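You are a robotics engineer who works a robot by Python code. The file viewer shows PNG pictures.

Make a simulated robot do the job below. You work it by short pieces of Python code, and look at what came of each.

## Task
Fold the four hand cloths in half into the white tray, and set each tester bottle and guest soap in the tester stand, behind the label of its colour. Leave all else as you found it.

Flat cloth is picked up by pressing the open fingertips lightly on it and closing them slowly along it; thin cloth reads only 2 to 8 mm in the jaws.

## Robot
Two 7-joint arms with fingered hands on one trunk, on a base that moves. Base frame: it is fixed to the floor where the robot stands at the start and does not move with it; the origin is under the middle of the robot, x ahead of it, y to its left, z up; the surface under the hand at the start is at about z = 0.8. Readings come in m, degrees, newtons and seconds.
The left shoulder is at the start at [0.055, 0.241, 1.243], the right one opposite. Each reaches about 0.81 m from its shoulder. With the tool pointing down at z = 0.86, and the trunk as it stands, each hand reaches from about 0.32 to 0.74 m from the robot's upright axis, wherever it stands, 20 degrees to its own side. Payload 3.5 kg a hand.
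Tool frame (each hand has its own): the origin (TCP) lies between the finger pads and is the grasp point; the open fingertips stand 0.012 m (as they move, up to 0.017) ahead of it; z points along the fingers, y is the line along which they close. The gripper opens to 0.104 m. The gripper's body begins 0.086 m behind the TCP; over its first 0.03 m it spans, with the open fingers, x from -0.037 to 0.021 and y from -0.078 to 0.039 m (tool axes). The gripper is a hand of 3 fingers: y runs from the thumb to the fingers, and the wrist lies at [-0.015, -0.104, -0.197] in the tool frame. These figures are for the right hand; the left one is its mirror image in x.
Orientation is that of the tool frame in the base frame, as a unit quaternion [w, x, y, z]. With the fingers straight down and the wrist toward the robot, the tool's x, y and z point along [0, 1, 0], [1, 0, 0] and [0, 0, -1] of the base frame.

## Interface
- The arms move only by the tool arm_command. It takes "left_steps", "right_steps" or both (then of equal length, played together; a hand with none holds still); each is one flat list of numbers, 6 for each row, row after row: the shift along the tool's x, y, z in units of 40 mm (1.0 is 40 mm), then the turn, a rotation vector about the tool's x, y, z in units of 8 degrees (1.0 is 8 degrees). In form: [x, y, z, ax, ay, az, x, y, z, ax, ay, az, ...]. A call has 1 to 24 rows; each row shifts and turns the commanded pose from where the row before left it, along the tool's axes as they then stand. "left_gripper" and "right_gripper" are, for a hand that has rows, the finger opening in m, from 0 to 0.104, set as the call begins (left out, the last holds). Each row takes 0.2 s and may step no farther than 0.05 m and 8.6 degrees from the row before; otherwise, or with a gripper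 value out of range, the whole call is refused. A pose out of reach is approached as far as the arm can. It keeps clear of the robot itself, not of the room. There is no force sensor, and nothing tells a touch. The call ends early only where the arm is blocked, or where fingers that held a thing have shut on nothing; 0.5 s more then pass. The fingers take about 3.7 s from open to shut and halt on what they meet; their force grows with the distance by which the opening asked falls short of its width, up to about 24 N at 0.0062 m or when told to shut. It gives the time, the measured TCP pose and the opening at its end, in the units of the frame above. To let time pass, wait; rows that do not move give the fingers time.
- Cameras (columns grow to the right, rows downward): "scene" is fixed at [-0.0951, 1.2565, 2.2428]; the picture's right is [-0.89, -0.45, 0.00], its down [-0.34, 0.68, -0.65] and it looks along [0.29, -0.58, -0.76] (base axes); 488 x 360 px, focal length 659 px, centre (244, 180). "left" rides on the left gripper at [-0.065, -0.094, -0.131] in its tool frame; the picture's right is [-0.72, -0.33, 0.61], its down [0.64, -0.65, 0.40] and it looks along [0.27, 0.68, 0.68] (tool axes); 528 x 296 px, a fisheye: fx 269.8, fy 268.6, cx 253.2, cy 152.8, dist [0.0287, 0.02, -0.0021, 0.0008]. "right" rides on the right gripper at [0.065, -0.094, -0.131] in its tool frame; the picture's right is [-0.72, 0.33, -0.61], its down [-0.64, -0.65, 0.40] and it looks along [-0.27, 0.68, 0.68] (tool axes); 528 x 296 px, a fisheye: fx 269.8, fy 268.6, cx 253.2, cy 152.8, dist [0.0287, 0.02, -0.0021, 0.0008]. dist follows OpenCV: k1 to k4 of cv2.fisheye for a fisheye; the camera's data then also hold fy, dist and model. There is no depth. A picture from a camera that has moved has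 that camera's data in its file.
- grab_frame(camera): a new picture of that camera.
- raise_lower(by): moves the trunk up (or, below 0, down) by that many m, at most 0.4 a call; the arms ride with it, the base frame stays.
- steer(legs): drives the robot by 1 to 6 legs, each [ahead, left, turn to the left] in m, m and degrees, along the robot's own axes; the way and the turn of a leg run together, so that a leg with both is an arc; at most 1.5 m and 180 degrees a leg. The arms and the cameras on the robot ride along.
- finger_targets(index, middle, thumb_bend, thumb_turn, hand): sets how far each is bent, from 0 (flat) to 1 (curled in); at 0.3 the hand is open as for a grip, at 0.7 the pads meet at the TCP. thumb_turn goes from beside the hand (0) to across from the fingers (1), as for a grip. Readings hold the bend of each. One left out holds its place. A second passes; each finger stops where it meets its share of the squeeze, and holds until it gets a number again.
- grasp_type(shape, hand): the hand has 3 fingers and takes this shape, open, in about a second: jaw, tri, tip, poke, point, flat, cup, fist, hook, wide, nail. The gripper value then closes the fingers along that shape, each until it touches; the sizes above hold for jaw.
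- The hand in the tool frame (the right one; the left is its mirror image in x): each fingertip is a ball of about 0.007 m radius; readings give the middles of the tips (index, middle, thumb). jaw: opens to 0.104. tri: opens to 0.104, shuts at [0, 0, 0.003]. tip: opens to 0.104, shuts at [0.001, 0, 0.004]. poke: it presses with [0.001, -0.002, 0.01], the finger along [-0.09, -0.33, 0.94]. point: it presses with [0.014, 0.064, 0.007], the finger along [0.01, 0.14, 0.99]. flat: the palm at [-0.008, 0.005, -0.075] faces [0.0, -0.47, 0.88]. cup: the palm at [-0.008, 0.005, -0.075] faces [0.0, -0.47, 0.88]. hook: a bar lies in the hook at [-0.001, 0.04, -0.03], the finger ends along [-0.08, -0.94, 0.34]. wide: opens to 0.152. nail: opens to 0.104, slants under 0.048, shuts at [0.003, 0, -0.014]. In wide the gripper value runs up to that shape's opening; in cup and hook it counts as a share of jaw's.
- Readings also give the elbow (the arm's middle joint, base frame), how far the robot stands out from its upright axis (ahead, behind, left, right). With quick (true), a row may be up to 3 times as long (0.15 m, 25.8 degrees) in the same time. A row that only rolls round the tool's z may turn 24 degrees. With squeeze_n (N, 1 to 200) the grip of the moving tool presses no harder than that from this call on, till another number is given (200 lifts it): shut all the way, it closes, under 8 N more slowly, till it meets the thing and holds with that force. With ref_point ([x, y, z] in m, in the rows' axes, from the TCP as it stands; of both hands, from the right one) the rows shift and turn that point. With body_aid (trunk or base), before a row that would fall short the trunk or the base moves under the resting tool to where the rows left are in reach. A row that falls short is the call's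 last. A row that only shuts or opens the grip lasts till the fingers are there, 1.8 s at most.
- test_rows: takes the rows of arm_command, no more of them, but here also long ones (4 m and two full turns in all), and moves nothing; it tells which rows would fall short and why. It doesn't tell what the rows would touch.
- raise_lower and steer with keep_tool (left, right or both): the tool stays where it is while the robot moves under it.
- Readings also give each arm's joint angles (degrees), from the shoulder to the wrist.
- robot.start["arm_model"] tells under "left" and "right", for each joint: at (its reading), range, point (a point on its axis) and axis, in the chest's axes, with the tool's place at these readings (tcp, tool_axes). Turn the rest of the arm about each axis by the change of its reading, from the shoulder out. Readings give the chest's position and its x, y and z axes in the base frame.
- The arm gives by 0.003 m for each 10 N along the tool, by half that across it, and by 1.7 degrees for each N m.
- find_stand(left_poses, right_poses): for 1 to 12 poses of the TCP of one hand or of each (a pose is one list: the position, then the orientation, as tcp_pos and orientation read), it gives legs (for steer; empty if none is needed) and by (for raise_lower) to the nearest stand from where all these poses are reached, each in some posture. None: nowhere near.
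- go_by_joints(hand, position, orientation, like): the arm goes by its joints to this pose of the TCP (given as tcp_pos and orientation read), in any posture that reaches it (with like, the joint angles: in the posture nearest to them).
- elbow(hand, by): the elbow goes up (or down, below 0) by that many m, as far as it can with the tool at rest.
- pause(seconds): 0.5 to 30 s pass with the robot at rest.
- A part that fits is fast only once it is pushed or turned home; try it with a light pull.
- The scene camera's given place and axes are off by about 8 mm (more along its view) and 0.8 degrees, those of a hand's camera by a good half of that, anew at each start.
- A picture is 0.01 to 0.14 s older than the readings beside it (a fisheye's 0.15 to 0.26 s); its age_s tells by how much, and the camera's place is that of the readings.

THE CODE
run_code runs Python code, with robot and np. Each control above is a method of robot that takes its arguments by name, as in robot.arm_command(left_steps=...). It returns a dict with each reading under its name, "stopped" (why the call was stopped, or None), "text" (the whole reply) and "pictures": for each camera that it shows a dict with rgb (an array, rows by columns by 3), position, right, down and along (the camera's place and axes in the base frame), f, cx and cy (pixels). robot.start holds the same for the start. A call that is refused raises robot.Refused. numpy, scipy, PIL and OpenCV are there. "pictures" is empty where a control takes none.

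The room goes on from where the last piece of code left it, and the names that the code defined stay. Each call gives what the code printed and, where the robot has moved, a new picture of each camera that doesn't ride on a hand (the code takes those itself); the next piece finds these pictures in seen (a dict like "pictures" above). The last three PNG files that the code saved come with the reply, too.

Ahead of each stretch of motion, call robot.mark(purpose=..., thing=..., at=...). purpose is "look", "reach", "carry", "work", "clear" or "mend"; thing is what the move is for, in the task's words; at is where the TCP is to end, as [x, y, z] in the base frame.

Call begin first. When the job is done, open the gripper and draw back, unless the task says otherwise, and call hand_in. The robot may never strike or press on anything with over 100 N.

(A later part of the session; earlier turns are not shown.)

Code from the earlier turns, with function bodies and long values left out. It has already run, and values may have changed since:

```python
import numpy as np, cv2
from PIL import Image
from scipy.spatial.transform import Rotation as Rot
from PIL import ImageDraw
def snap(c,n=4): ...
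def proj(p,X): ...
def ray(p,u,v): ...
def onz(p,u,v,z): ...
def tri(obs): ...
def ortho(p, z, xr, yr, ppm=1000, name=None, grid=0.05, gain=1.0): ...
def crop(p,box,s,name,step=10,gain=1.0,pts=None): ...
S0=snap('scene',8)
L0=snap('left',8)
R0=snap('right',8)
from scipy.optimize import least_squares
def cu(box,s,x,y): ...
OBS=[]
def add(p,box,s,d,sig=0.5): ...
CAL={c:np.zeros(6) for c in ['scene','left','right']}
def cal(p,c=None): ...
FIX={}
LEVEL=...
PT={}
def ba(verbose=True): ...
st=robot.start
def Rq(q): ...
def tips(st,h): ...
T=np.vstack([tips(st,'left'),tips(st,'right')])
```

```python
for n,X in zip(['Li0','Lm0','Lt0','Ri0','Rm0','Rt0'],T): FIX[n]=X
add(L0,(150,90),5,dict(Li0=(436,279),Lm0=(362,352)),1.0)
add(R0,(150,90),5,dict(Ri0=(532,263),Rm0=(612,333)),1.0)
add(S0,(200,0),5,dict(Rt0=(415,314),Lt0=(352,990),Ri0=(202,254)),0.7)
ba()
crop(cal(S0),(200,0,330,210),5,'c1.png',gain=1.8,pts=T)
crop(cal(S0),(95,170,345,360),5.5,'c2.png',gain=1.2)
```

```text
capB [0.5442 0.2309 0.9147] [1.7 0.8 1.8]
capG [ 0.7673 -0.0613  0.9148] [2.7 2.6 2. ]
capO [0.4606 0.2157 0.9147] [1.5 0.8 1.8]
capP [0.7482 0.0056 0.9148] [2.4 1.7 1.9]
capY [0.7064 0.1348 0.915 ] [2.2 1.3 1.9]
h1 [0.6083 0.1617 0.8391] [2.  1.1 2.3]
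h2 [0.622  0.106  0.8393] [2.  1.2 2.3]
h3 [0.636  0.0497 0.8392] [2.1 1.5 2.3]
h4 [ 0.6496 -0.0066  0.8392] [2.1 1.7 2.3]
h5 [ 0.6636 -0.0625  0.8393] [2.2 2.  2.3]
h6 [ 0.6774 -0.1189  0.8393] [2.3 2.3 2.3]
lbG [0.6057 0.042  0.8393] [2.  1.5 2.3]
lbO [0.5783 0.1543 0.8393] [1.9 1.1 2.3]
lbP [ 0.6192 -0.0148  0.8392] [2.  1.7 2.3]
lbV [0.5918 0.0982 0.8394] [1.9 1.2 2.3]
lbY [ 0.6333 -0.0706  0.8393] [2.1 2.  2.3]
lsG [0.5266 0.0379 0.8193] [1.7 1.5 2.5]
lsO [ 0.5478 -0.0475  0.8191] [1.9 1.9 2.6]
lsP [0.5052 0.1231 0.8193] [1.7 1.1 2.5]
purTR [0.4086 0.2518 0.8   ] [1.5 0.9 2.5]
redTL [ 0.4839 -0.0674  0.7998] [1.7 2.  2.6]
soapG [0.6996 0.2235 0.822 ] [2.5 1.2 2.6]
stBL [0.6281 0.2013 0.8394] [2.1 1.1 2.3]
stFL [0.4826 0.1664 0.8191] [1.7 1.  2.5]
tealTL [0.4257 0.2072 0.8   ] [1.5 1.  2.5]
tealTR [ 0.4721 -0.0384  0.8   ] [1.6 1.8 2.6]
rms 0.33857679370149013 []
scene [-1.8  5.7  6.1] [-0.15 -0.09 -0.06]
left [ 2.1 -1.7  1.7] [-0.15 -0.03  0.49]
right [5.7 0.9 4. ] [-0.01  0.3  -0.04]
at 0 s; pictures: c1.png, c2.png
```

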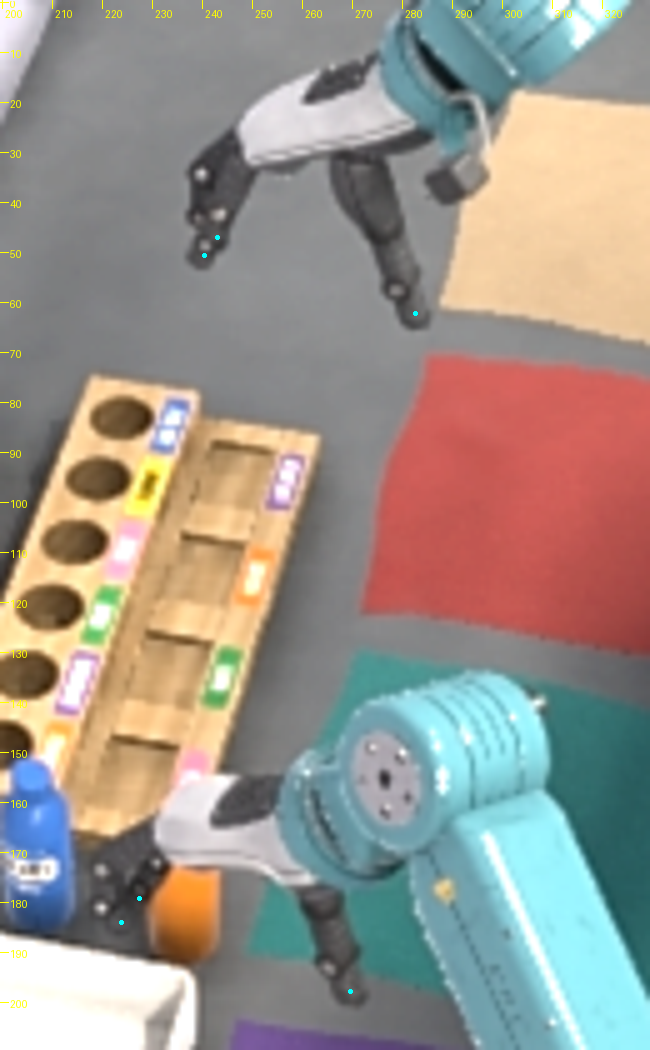

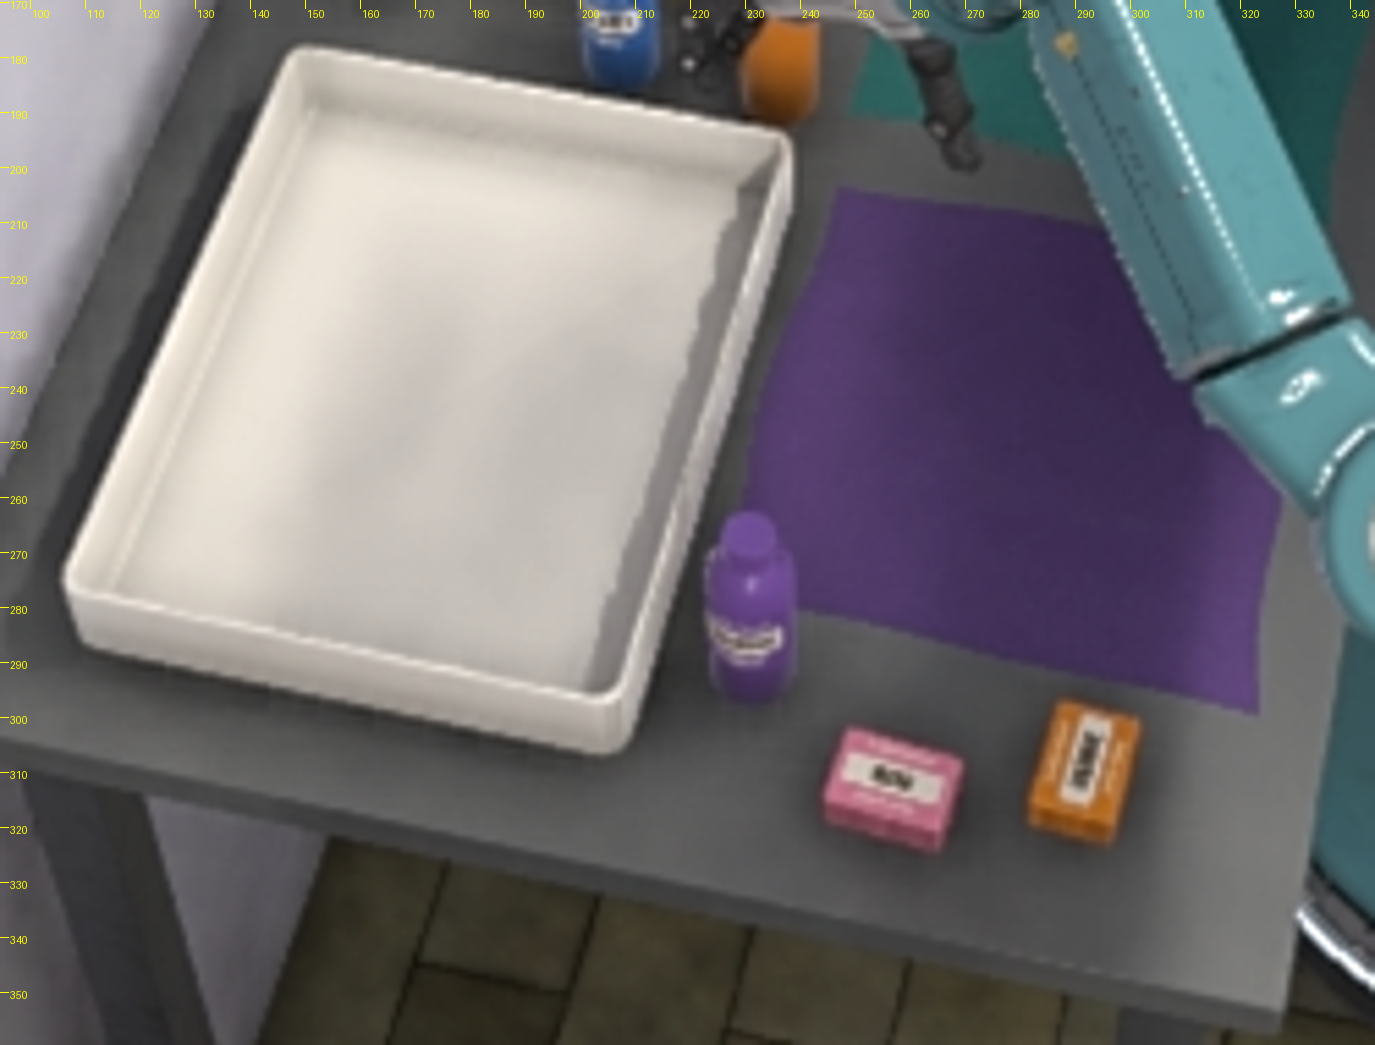

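```python
d=PT['h1']-PT['h6']; YAW=np.arctan2(-d[0],d[1]); print(np.degrees(YAW))
RT=Rot.from_euler('z',YAW).as_matrix()   # table -> base
def B(t): return np.asarray(t,float)@RT.T
def TT(b): return np.asarray(b,float)@RT
def tcam(p):
    q=cal(p)
    for k in ['position','right','down','along']: q[k]=TT(q[k])
    return q
for n in PT: print(n,TT(PT[n]).round(4))
ortho(tcam(S0),0.8,(0.15,0.85),(-0.85,0.65),1000,'o_s.png',gain=1.3)
ortho(tcam(R0),0.8193,(0.48,0.80),(-0.35,0.15),2800,'o_r.png',gain=1.3,grid=0.02)
ortho(tcam(R0),0.8393,(0.48,0.80),(-0.35,0.15),2800,'o_r2.png',gain=1.3,grid=0.02)
```

```text
13.837938058045273
capB [0.5836 0.094  0.9147]
capG [ 0.7304 -0.243   0.9148]
capO [0.4988 0.0993 0.9147]
capP [ 0.7279 -0.1735  0.9148]
capY [ 0.7181 -0.0381  0.915 ]
h1 [0.6293 0.0116 0.8391]
h2 [ 0.6293 -0.0459  0.8393]
h3 [ 0.6294 -0.1039  0.8392]
h4 [ 0.6292 -0.1618  0.8392]
h5 [ 0.6293 -0.2194  0.8393]
h6 [ 0.6293 -0.2775  0.8393]
lbG [ 0.5981 -0.1041  0.8393]
lbO [0.5984 0.0115 0.8393]
lbP [ 0.5977 -0.1625  0.8392]
lbV [ 0.5981 -0.0462  0.8394]
lbY [ 0.5981 -0.22    0.8393]
lsG [ 0.5204 -0.0892  0.8193]
lsO [ 0.5205 -0.1771  0.8191]
lsP [ 0.52   -0.0013  0.8193]
purTR [0.457  0.1467 0.8   ]
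redTL [ 0.4537 -0.1812  0.7998]
soapG [0.7327 0.0497 0.822 ]
stBL [0.658  0.0453 0.8394]
stFL [0.5084 0.0461 0.8191]
tealTL [0.4629 0.0994 0.8   ]
tealTR [ 0.4493 -0.1502  0.8   ]
at 0 s; pictures: o_s.png, o_r.png, o_r2.png
```

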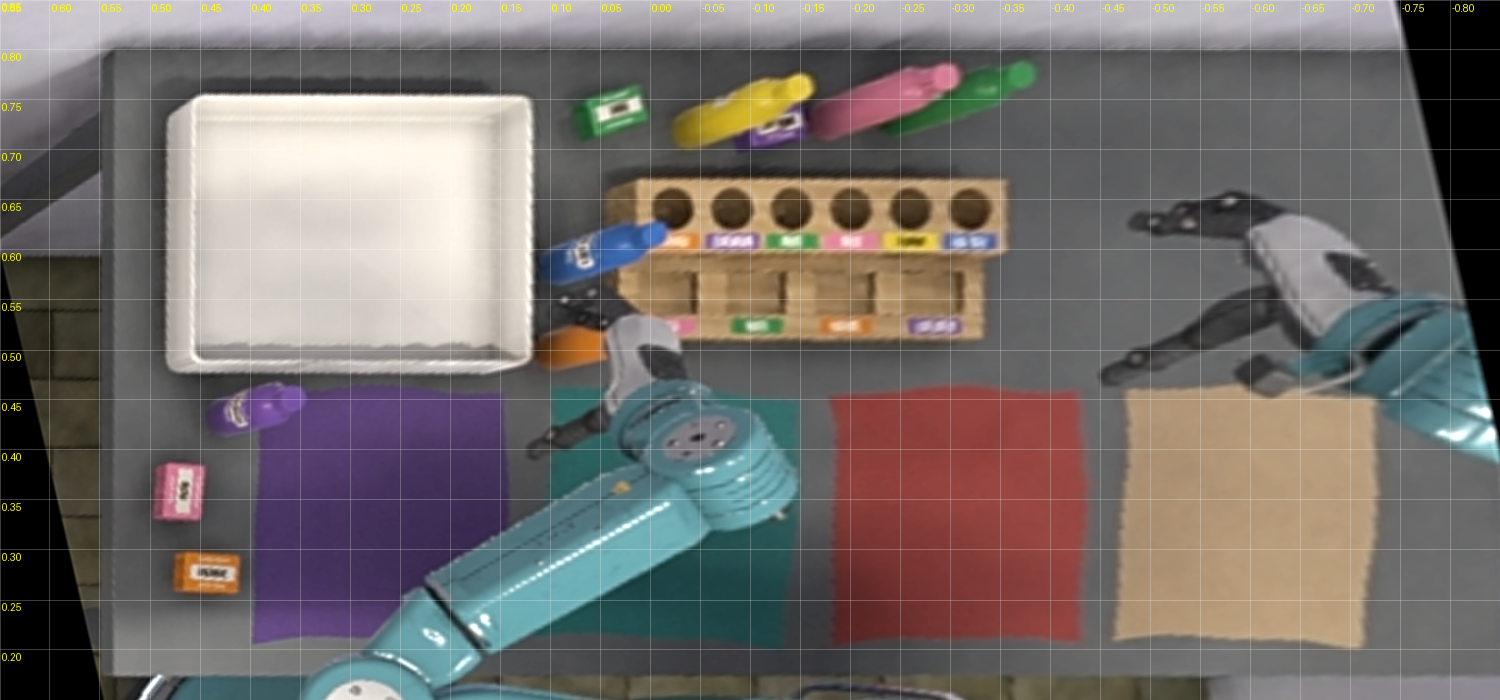

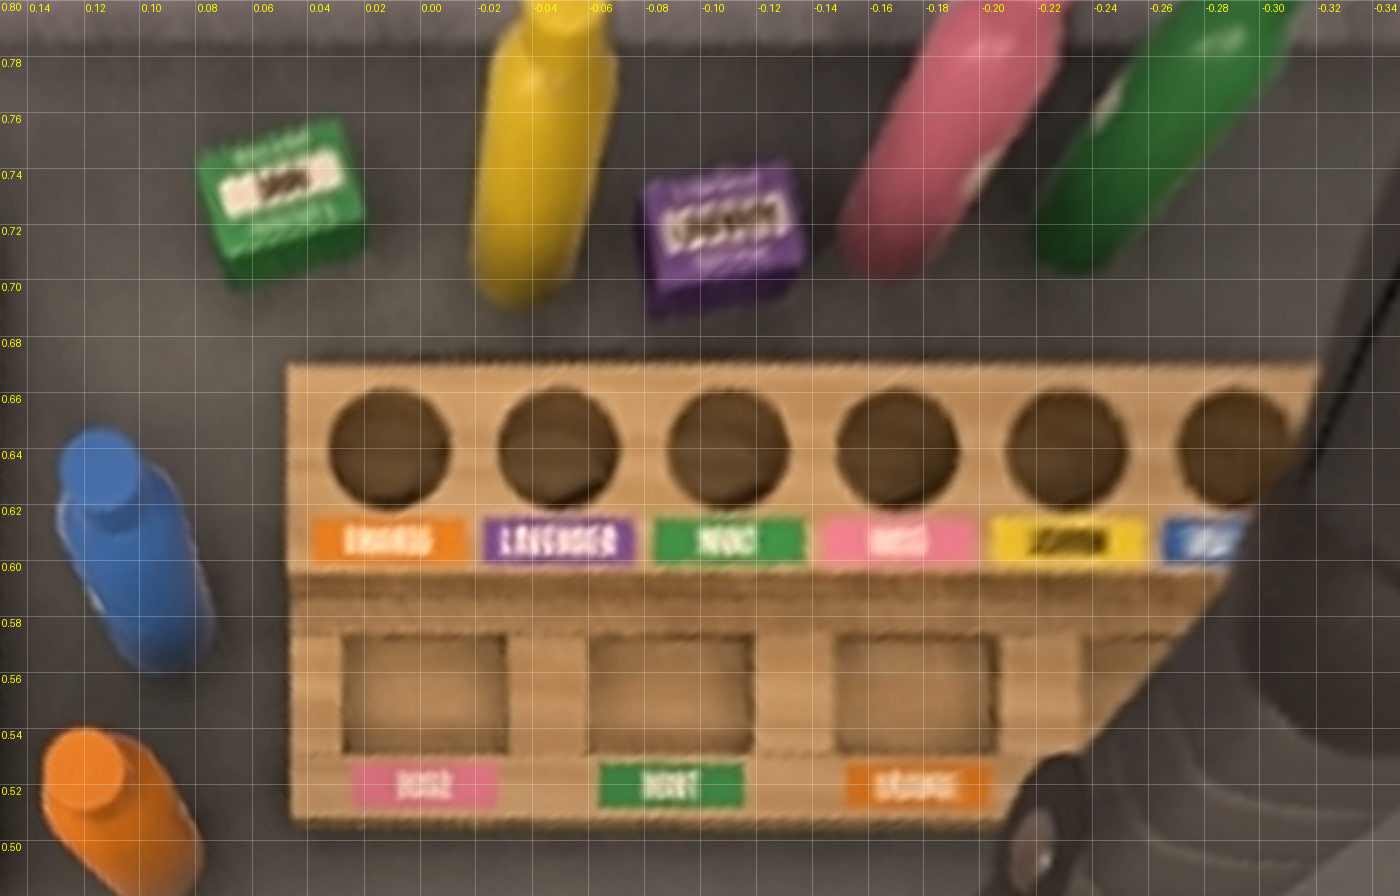

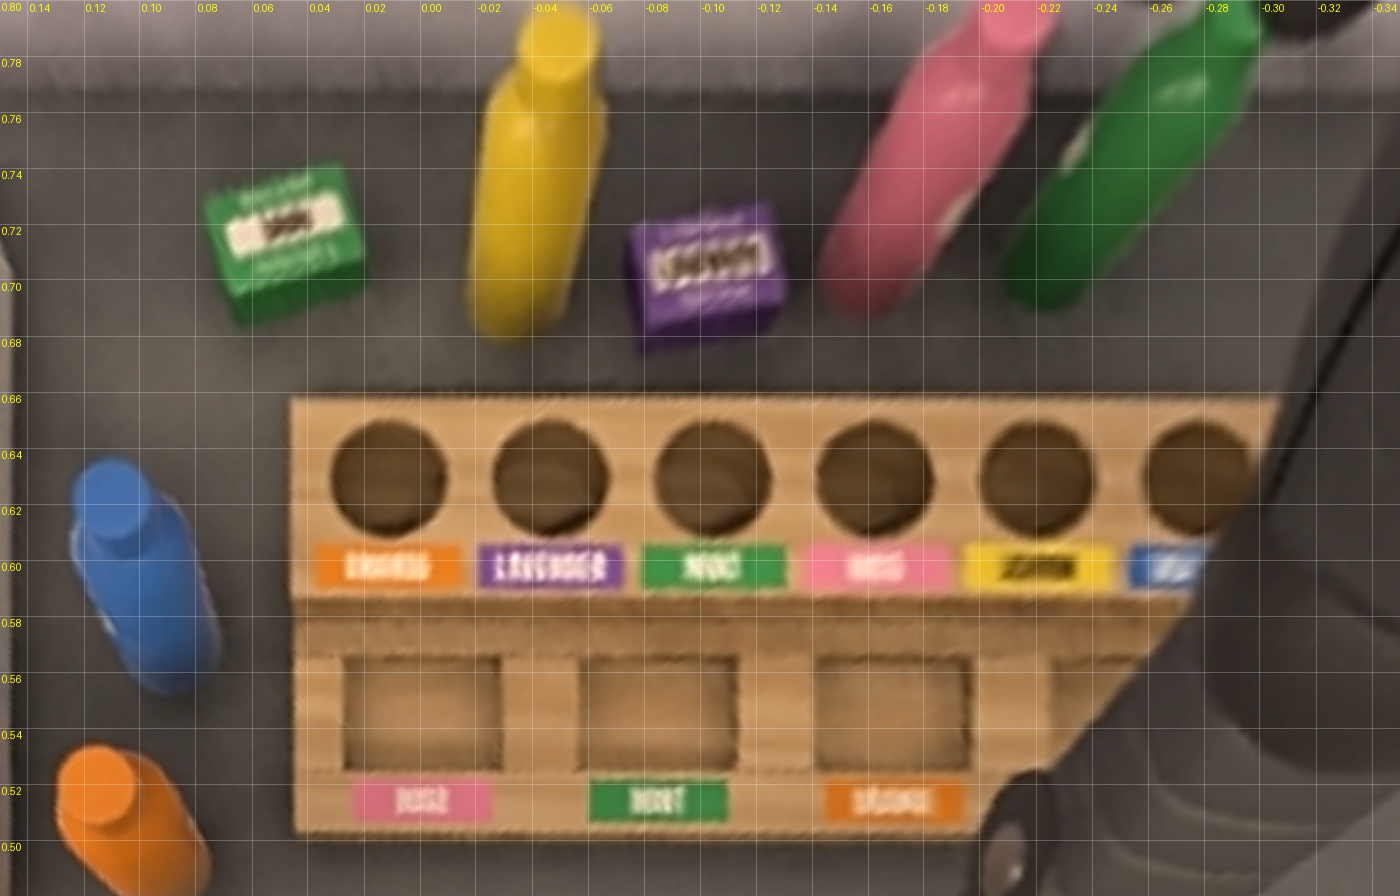

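```python
add(S0,(95,170),5.5,dict(trayBR=(291,50),trayFR=(786,135)),1.0)
add(L0,(240,0),5.5,dict(trayBR=(108,478),trayFR=(690,820)),1.5)
add(R0,(0,50),4.6,dict(trayBR=(364,97)),1.5)
ba(False); print(TT(PT['trayBR']),TT(PT['trayFR']))
zr=(PT['trayBR'][2]+PT['trayFR'][2])/2
ortho(tcam(S0),zr,(0.2,0.8),(0.05,0.6),1600,'o_s.png',gain=1.0,grid=0.02)
ortho(tcam(S0),0.1,(-0.4,0.8),(-0.6,0.7),700,'o_r.png',gain=1.5,grid=0.1)
crop(S0,(250,150,488,360),5,'c1.png',gain=1.6)
```

```text
rms 0.334500322254547 []
scene [-1.9  5.9  6.3] [-0.15 -0.09 -0.07]
left [ 2.2 -1.7  1.6] [-0.14 -0.04  0.49]
right [5.7 0.9 4. ] [-0.01  0.3  -0.04]
[0.73436285 0.16014001 0.84571246] [0.48052958 0.16010668 0.85169814]
at 0 s; pictures: o_s.png, o_r.png, c1.png
```

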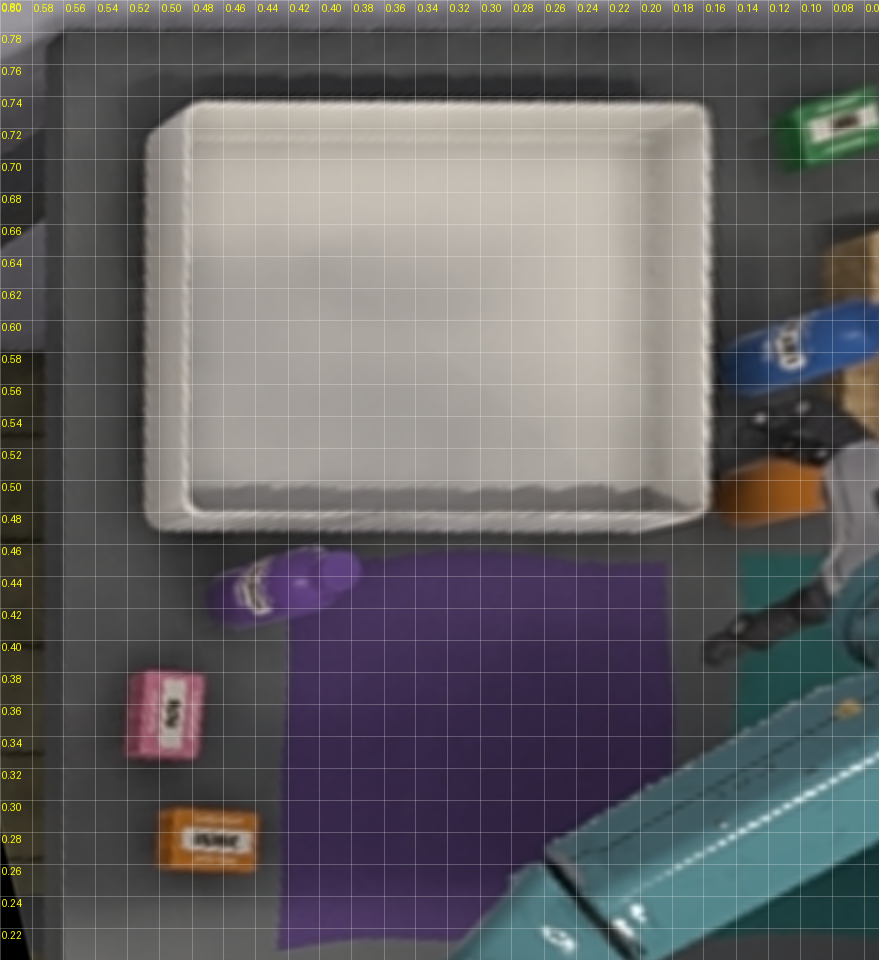

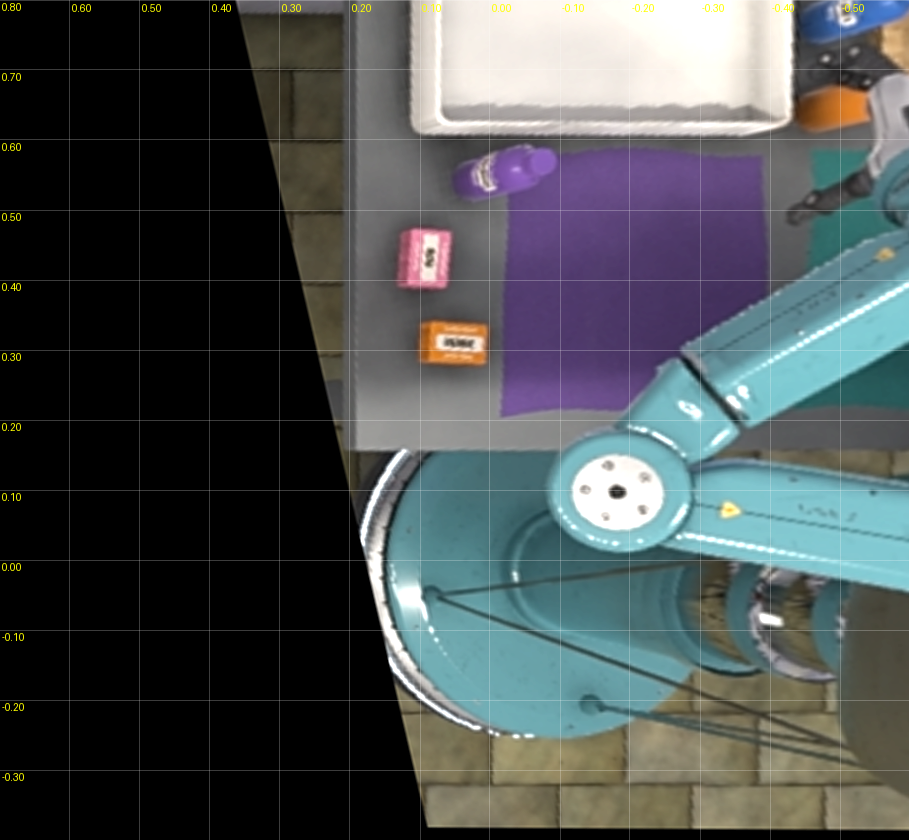

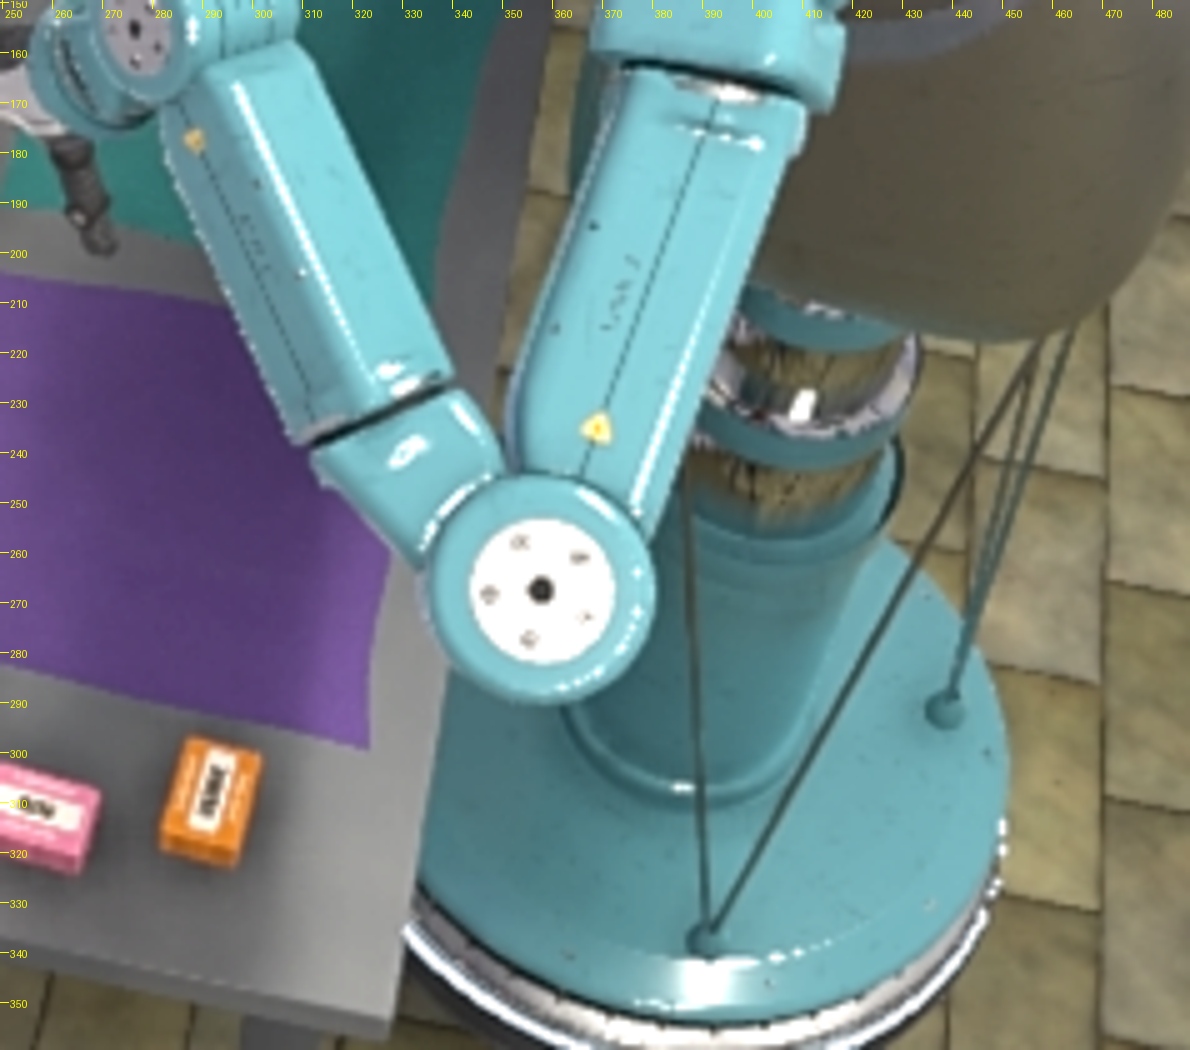

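```python
AM=robot.start['arm_model']
def fk(h,q):
    m=AM[h]; R=np.eye(3); t=np.zeros(3); pts=[]; axs=[]
    for i in range(7):
        p=np.array(m['point'][i]); a=np.array(m['axis'][i]); a=a/np.linalg.norm(a)
        pts.append(R@p+t); axs.append(R@a)
        Ri=Rot.from_rotvec(a*np.radians(q[i]-m['at'][i])).as_matrix()
        t=R@(p-Ri@p)+t; R=R@Ri
    return R@np.array(m['tcp'])+t, R@np.array(m['tool_axes']).T, np.array(pts), np.array(axs)
def chest_at(a,l,hd,dz=0):
    # table frame chest pose, hd in deg (table frame)
    Rz=Rot.from_euler('z',hd,degrees=True).as_matrix()
    C=np.array(robot.start['chest axes']).T
    return np.array([a,l,0])+Rz@np.array([0.034,0,1.245+dz]), Rz@C
def ik(h,ch,p,R,q0=None,margin=3):
    pc=ch[1].T@(np.array(p)-ch[0]); Rc=ch[1].T@R
    rg=np.array(AM[h]['range']); lo=rg[:,0]+margin; hi=rg[:,1]-margin
    q=np.clip(np.array(q0 if q0 is not None else [20,40,-10,100,50,-70,20],float),lo,hi)
    for it in range(150):
        x,Rm,pts,axs=fk(h,q)
        e=np.concatenate([pc-x,0.2*Rot.from_matrix(Rc@Rm.T).as_rotvec()])
        if np.linalg.norm(e)<2e-4: break
        J=np.vstack([np.cross(axs,x-pts).T,0.2*axs.T])
        for k in range(2):
            dq=np.degrees(J.T@np.linalg.solve(J@J.T+4e-4*np.eye(6),e))
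            bad=((q<=lo+1e-6)&(dq<0))|((q>=hi-1e-6)&(dq>0))
            if not bad.any(): break
            J[:,bad]=0
        dq*=min(1,10/max(np.abs(dq).max(),1e-9))
        q=np.clip(q+dq,lo,hi)
    return q,np.linalg.norm(e)
R0m=np.array([[0,1,0],[1,0,0],[0,0,-1.]]).T
def ori(yaw=0,tilt=0,roll=0):
    # table frame; tilt>0: fingers point ahead; roll>0: fingers point to the left
    return Rot.from_euler('z',yaw,degrees=True).as_matrix()@Rot.from_euler('x',roll,degrees=True).as_matrix()@Rot.from_euler('y',-tilt,degrees=True).as_matrix()@R0m
print(ori(0,30)[:,2],ori(0,0,30)[:,2])
print(fk('left',AM['left']['at'])[0], fk('left',[0,0,0,0,0,0,0])[:3])
def chk(stand,lc,w=0.095):
    ch=chest_at(*stand); print('stand',stand)
    for h,s in [('left',1),('right',-1)]:
        q=None
        for nm,p,R in [('pick',[0.335,lc+s*w,0.812],ori()),('lift',[0.36,lc+s*w,1.03],ori(0,15)),('over',[0.70,0.32+s*w,1.0],ori(0,30)),('touch',[0.70,0.32+s*w,0.93],ori(0,30)),('lay',[0.59,0.32+s*w,0.83],ori(0,35))]:
            q,e=ik(h,ch,p,R,q); print('  ',h,nm,q.round(0),round(e,4))
chk((0,0.2,0),0.27); chk((0,0.15,15),0.27); chk((0,0.15,15),-0.02); chk((0,0.15,0),-0.02)
```

```text
[ 0.5        0.        -0.8660254] [ 0.         0.5       -0.8660254]
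[ 0.3425  0.3537 -0.2073] (array([-0.01532996,  0.22545262, -0.80044854]), array([[-1.05151529e-04,  7.98569876e-01, -6.01840018e-01],
       [ 1.00000015e+00,  4.35301569e-05, -2.36807391e-05],
       [ 2.25860657e-06, -6.01840146e-01, -7.98569973e-01]]), array([[ 0.02      ,  0.1735    ,  0.        ],
       [ 0.02      ,  0.2405    ,  0.        ],
       [ 0.02002791,  0.24051551, -0.09052143],
       [ 0.04873632,  0.24052896, -0.30162012],
       [ 0.02003799,  0.24055482, -0.39071027],
       [ 0.0200351 ,  0.24056819, -0.58007524],
       [ 0.01996329,  0.24056331, -0.63513461]]))
stand (0, 0.2, 0)
   left pick [ -6.  26. -32. 130.  -9. -76.  42.] 0.0
   left lift [  17.  -17.  -20.  141.  -33. -112.   -5.] 0.0602
   left over [ 41.  -5.   4.  83.  -3. -51.  -4.] 0.0
   left touch [ 37.  -4.   4.  74.  -2. -39.  -4.] 0.0
   left lay [ 11.  -4.   2.  87.   1. -21.  -6.] 0.0001
   right pick [  5.   8. -52. 116. -25. -87.  50.] 0.0
   right lift [  17.   -9.  -53.  139.  -39. -112.   25.] 0.0001
   right over [ 54. -15. -31.  58. -29. -52.  45.] 0.0
   right touch [ 52. -16. -33.  46. -37. -42.  57.] 0.0001
   right lay [ 27. -10. -41.  64. -61. -43.  75.] 0.0
stand (0, 0.15, 15)
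   left pick [  6.  24. -37. 121.   2. -73.  30.] 0.0001
   left lift [  29.   17.  -31.  141.   11. -105.   28.] 0.0201
   left over [ 58.   3. -30.  57.  12. -38.  15.] 0.0001
   left touch [ 56.   0. -31.  46.  10. -25.  15.] 0.0001
   left lay [ 27.   6. -24.  70.  -5. -16.  20.] 0.0
   right pick [  2.   8. -50. 118. -31. -92.  59.] 0.0
   right lift [  11.  -13.  -51.  140.  -55. -112.   25.] 0.0
   right over [ 46.  -9. -22.  73. -35. -61.  43.] 0.0001
   right touch [ 43.  -8. -23.  64. -41. -52.  53.] 0.0
   right lay [ 21.  -7. -31.  73. -64. -49.  74.] 0.0002
stand (0, 0.15, 15)
   left pick [ 14. -15. -67.  89. -27. -83.  51.] 0.0
   left lift [  40.  -20.  -75.  111.  -19. -112.   54.] 0.0025
   left over [ 63.   9. -47.  57.  16. -36.  29.] 0.0002
   left touch [ 60.   5. -47.  46.  11. -24.  31.] 0.0001
   left lay [ 30.  11. -34.  70. -17. -18.  42.] 0.0001
   right pick [-43.  33.   7. 137.   3. -56.  42.] 0.0
   right lift [-63.  52.  66. 141.  71. -50.  25.] 0.0924
   right over [-63. 144.  48. 103.  21. -45. 119.] 0.1232
   right touch [-63. 144.  43. 101.  20. -38. 122.] 0.1572
   right lay [-63. 144.  30. 117.  -0. -48. 144.] 0.1969
stand (0, 0.15, 0)
   left pick [ 12.  -7. -61.  99. -30. -89.  57.] 0.0
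   left lift [  24.  -19.  -63.  120.  -42. -112.   37.] 0.0
   left over [ 43.  19. -16.  82.  10. -48.  17.] 0.0001
   left touch [ 39.  17. -17.  74.   7. -37.  18.] 0.0
   left lay [ 12.  15.  -9.  87.  -7. -21.  24.] 0.0002
   right pick [-17.  37. -13. 131.   7. -65.  36.] 0.0
   right lift [ 16.  66.  -9. 141.  49. -77.  48.] 0.0643
   right over [ 67. -16. -57.  43. -16. -54.  67.] 0.0
   right touch [ 72. -20. -87.  23.  -3. -43.  89.] 0.0007
   right lay [ 57.  -9. -97.  51. -22. -64. 108.] 0.0001
at 0 s; pictures: none, as the robot has not moved
```

```python
q=tcam(L0)
for z in [0,0.1,0.3,0.5]: print(z,onz(q,110,270,z).round(2),onz(q,118,295,z).round(2))
def chk(stand,lc,w=0.098,dz=0,lift=(0.42,1.0,0)):
    ch=chest_at(*stand,dz); print('stand',stand,dz)
    for h,s in [('left',1),('right',-1)]:
        q=None
        for nm,p,R in [('pick',[0.335,lc+s*w,0.812],ori()),('up',[0.35,lc+s*w,0.92],ori()),('lift',[lift[0],lc+s*w,lift[1]],ori(0,lift[2])),('over',[0.69,0.32+s*w,0.99],ori(0,25)),('touch',[0.69,0.32+s*w,0.93],ori(0,30)),('lay',[0.58,0.32+s*w,0.83],ori(0,35))]:
            q,e=ik(h,ch,p,R,q); print('  ',h,nm,q.round(0),round(e,4))
chk((0,0.22,0),0.27); chk((0,0.22,0),0.27,dz=0.05)
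crop(S0,(270,0,330,60),12,'c1.png',gain=1.3)
```

```text
0 [2.12 2.2  0.  ] [1.78 2.15 0.  ]
0.1 [1.96 2.03 0.1 ] [1.65 1.98 0.1 ]
0.3 [1.64 1.68 0.3 ] [1.39 1.64 0.3 ]
0.5 [1.33 1.33 0.5 ] [1.14 1.3  0.5 ]
stand (0, 0.22, 0) 0
   left pick [ -5.  24. -35. 129. -12. -78.  43.] 0.0
   left up [   9.   19.  -33.  141.   -4. -104.   36.] 0.0058
   left lift [  40.   29.  -40.  135.   22. -112.   53.] 0.0001
   left over [ 52.  24. -40.  83.   9. -55.  40.] 0.0
   left touch [ 44.  22. -39.  78.  -4. -42.  47.] 0.0
   left lay [ 17.  22. -32.  90. -35. -33.  64.] 0.0
   right pick [  3.  11. -49. 119. -23. -85.  48.] 0.0
   right up [  13.    4.  -47.  132.  -20. -107.   38.] 0.0
   right lift [  22.  -17.  -29.  125.  -27. -112.   13.] 0.0
   right over [ 50. -18. -21.  63. -28. -55.  33.] 0.0
   right touch [ 44. -16. -23.  57. -38. -42.  45.] 0.0002
   right lay [ 19. -13. -29.  71. -64. -35.  64.] 0.0001
stand (0, 0.22, 0) 0.05
   left pick [ -8.  20. -33. 119. -15. -67.  42.] 0.0
   left up [ -0.  19. -30. 136.  -8. -90.  34.] 0.0
   left lift [  20.   12.  -25.  132.    1. -106.   28.] 0.0001
   left over [ 41.  11. -21.  77.   0. -49.  23.] 0.0001
   left touch [ 36.   9. -19.  69.  -9. -32.  28.] 0.0001
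   left lay [ 11.   2.  -8.  78. -31. -13.  36.] 0.0001
   right pick [ -1.   9. -46. 110. -26. -74.  48.] 0.0
   right up [  5.   4. -45. 126. -23. -95.  38.] 0.0001
   right lift [  22.   -4.  -36.  122.  -16. -107.   29.] 0.0
   right over [ 50. -12. -33.  56. -25. -50.  46.] 0.0001
   right touch [ 48. -13. -34.  45. -41. -38.  63.] 0.0001
   right lay [ 26.  -8. -42.  57. -69. -39.  89.] 0.0001
at 0 s; pictures: c1.png
```

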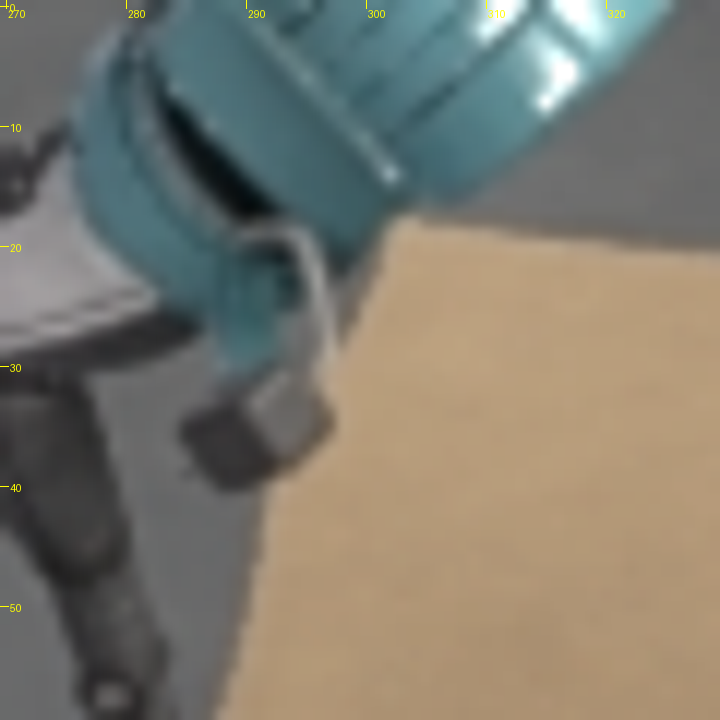

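```python
from scipy.interpolate import PchipInterpolator
from scipy.spatial.transform import Slerp
ST=dict(robot.start); CMD={}
def meas(h): return TT(ST[h+'_tcp_pos']), RT.T@Rq(ST[h+'_orientation'])
def sync(hs=('left','right')):
    for h in hs: CMD[h]=meas(h)
def upd(r,show=True):
    ST.update({k:v for k,v in r.items() if k!='pictures'})
    if r.get('stopped'): print('STOPPED:',r['stopped'])
    if show: rep()
    return r
def base():
    x,y,hd=ST['robot x, y, heading']; t=TT([x,y,0]); return t[0],t[1],hd-np.degrees(YAW)
def rep():
    print('t',ST['time_s'],'base',np.round(base(),3),'chest z',ST['chest position'][2])
    for h in ['left','right']:
        p,R=meas(h); e=(p-CMD[h][0])*1000; er=np.degrees(Rot.from_matrix(R@CMD[h][1].T).as_rotvec())
        print(' ',h,p.round(4),'err mm',e.round(1),'deg',er.round(1),'w',ST[h+'_gripper_width'],'q',ST[h+'_joint angles'])
def drive(a,l,hd=0,**kw):
    a0,l0,h0=base(); th=np.radians(hd-h0)
    d=Rot.from_euler('z',-np.radians(h0)-th/2).apply([a-a0,l-l0,0])/np.sinc(th/2/np.pi)
    r=robot.steer(legs=[[float(d[0]),float(d[1]),float(np.degrees(th))]],**kw); upd(r,False); sync(); rep(); return r
def trunk(by,**kw):
    r=robot.raise_lower(by=by,**kw); upd(r,False); sync(); rep(); return r
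def plan(way,step=0.04,rstep=7):
    # way: {hand:[(p,R[,step]),...]} equal lengths; smooth path through the points
    hs=list(way); n=len(way[hs[0]])
    Ps={h:[CMD[h][0]]+[np.array(w[0],float) for w in way[h]] for h in hs}
    Rs={h:[CMD[h][1]]+[w[1] for w in way[h]] for h in hs}
    ns=[]
    for i in range(n):
        m=1
        for h in hs:
            s=way[h][i][2] if len(way[h][i])>2 else step
            m=max(m,np.linalg.norm(Ps[h][i+1]-Ps[h][i])/s,np.degrees(Rot.from_matrix(Rs[h][i].T@Rs[h][i+1]).magnitude())/rstep)
        ns.append(int(np.ceil(m-1e-6)))
    for tries in range(30):
        k=np.concatenate([[0],np.cumsum(ns)]); t=np.arange(1,k[-1]+1); out={}; bad=None
        for h in hs:
            p=PchipInterpolator(k,np.array(Ps[h]))(t); R=Slerp(k,Rot.from_matrix(np.array(Rs[h])))(t).as_matrix()
            out[h]=list(zip(p,R)); d=np.linalg.norm(np.diff(np.vstack([Ps[h][0],p]),axis=0),axis=1)
            if d.max()>0.049: bad=np.searchsorted(k,d.argmax()+1)-1
        if bad is None: break
        ns[bad]+=1
    return out
def rows(start,poses):
    p,R=start; o=[]
    for p2,R2 in poses:
        o+=list(R.T@(p2-p)/0.04)+list(np.degrees(Rot.from_matrix(R.T@R2).as_rotvec())/8); p,R=p2,R2
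    return [float(round(x,5)) for x in o]
def test(way,**kw):
    pl=plan(way,**kw); n=len(next(iter(pl.values())))
    if n>24:
        idx=np.unique(np.linspace(0,n-1,24).round().astype(int)); pl={h:[v[i] for i in idx] for h,v in pl.items()}
    r=robot.test_rows(**{h+'_steps':rows(CMD[h],v) for h,v in pl.items()}); print(n,'rows:',r['text']); return r
def run(pl,grip=None,show=True,**kw):
    n=len(next(iter(pl.values()))); nc=int(np.ceil(n/24)); cuts=np.linspace(0,n,nc+1).round().astype(int)
    for i,j in zip(cuts[:-1],cuts[1:]):
        a={h+'_steps':rows(CMD[h],v[i:j]) for h,v in pl.items()}
        if grip and i==0: a.update({h+'_gripper':float(g) for h,g in grip.items()})
        r=robot.arm_command(**a,**kw)
        for h,v in pl.items(): CMD[h]=v[j-1]
        upd(r,False)
        if r.get('stopped'): print(r['text']); rep(); sync(list(pl)); raise RuntimeError('stopped')
    if show: rep()
    return r
def move(way,grip=None,step=0.04,rstep=7,show=True,**kw): return run(plan(way,step,rstep),grip,show,**kw)
def hold(grip,n=1,show=True,**kw): return run({h:[CMD[h]]*n for h in grip},grip,show,**kw)
def mark(purpose,thing,at): robot.mark(purpose=purpose,thing=thing,at=[float(round(x,3)) for x in B(at)])
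def look(c,n=4):
    p=snap(c,n); p['cam']=c; return p
sync()
mark('reach','purple hand cloth',[0.335,0.37,0.812])
trunk(0.05); r=drive(0,0.22,0); print(r['text'])
S1=look('scene'); L1=look('left'); R1=look('right')
ortho(tcam(L1),0.8,(0.15,0.85),(-0.45,0.65),1000,'o_l.png',gain=1.3)
ortho(tcam(R1),0.8,(0.15,0.85),(-0.45,0.65),1000,'o_r.png',gain=1.3)
```

```text
t 1.2 base [ 1.0000e-03 -1.0000e-03 -1.3938e+01] chest z 1.2939
  left [0.4304 0.2581 1.0544] err mm [0. 0. 0.] deg [0. 0. 0.] w 0.1036 q [-9.0, 55.2, 20.4, 141.5, 49.8, -87.4, 31.2]
  right [ 0.4674 -0.0629  1.2013] err mm [0. 0. 0.] deg [0. 0. 0.] w 0.1036 q [87.1, -0.5, -62.3, 94.7, 44.0, -113.4, 73.9]
t 3.4 base [-0.005  0.219  0.062] chest z 1.294
  left [0.3553 0.5737 1.0553] err mm [0. 0. 0.] deg [0. 0. 0.] w 0.1036 q [-9.0, 55.2, 20.5, 141.5, 49.8, -87.5, 31.2]
  right [0.4674 0.2705 1.202 ] err mm [0. 0. 0.] deg [0. 0. 0.] w 0.1036 q [87.3, -0.5, -62.4, 94.7, 44.1, -113.3, 74.0]
time_s: 3.4
left_tcp_pos: [0.2078, 0.642, 1.0553]
left_orientation: [0.001, 0.618, 0.786, 0.001]
left_gripper_width: 0.1036
left_shape: jaw
left_bend: [0.3, 0.3, 0.3, 0.97]
left_fingertips: [[-0.0058, 0.0584, 0.0032], [0.0113, 0.0592, 0.0032], [0.0005, -0.0589, 0.0019]]
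left_joint angles: [-9.0, 55.2, 20.5, 141.5, 49.8, -87.5, 31.2]
left_elbow: [-0.138, 0.702, 1.127]
right_tcp_pos: [0.3891, 0.3744, 1.202]
right_orientation: [0.0, 0.618, 0.786, 0.0]
right_gripper_width: 0.1036
right_shape: jaw
right_bend: [0.3, 0.3, 0.3, 0.97]
right_fingertips: [[0.006, 0.0583, 0.0033], [-0.0109, 0.0591, 0.0037], [0.0, -0.0589, 0.002]]
right_joint angles: [87.3, -0.5, -62.4, 94.7, 44.1, -113.3, 74.0]
right_elbow: [0.332, 0.09, 1.271]
trunk travel left (down, up): [-0.388, 0.366]
robot x, y, heading: [-0.057, 0.2117, 13.9]
stands out: [0.54, 0.24, 0.57, 0.3]
chest position: [-0.03, 0.2197, 1.294]
chest axes: [[0.9691, 0.237, -0.068], [-0.2375, 0.9714, 0.0005], [0.0662, 0.0157, 0.9977]]
at 3 s; pictures: scene, o_l.png, o_r.png
```

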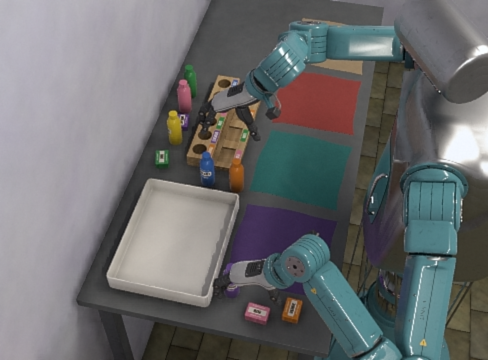

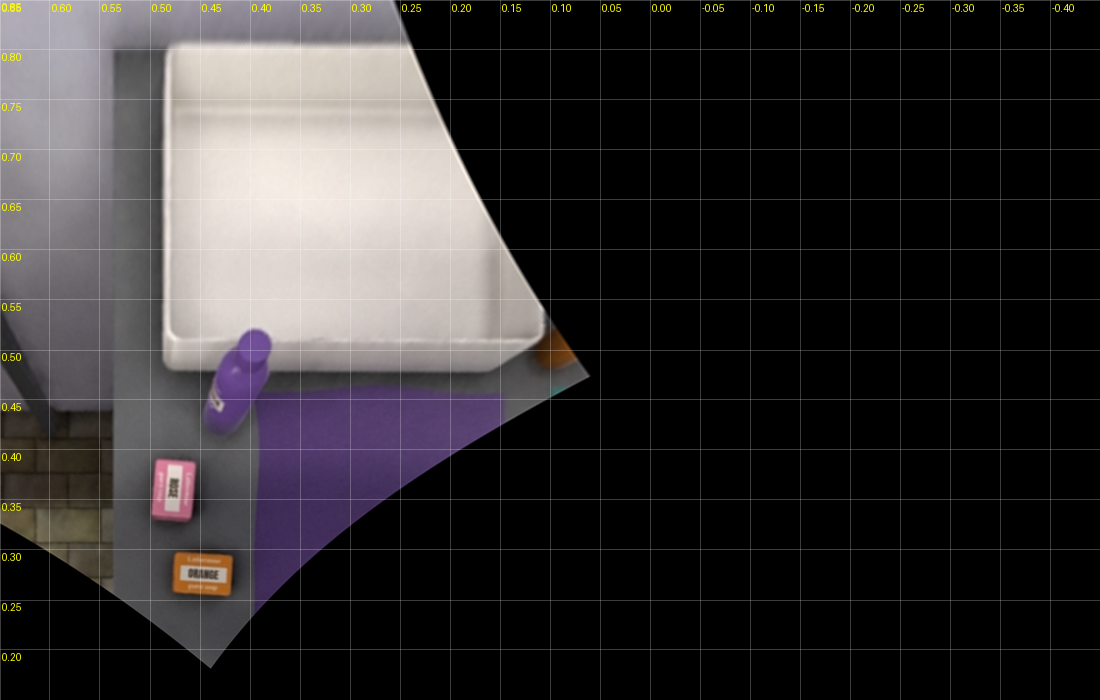

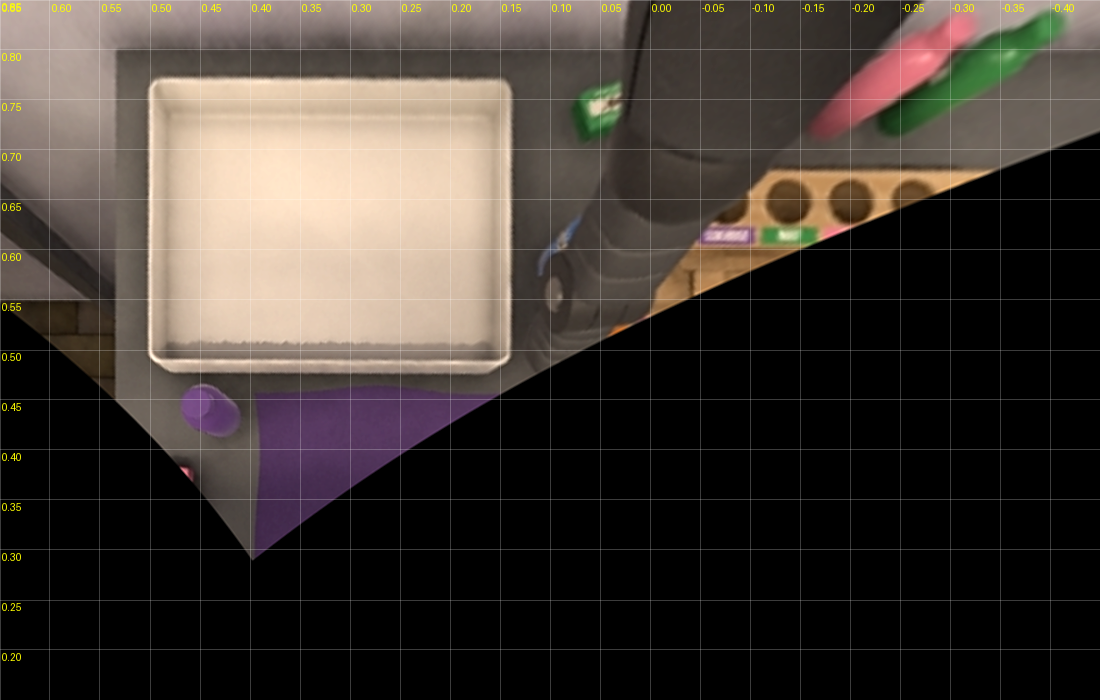

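```python
crop(L1,(300,40,528,296),4.2,'c1.png',gain=1.3)
crop(R1,(0,60,300,296),4.5,'c2.png',gain=1.3)
ortho(tcam(S1),0.8,(0.15,0.65),(-0.5,0.55),1400,'o_s.png',gain=1.3)
```

```text
at 3 s; pictures: c1.png, c2.png, o_s.png
```

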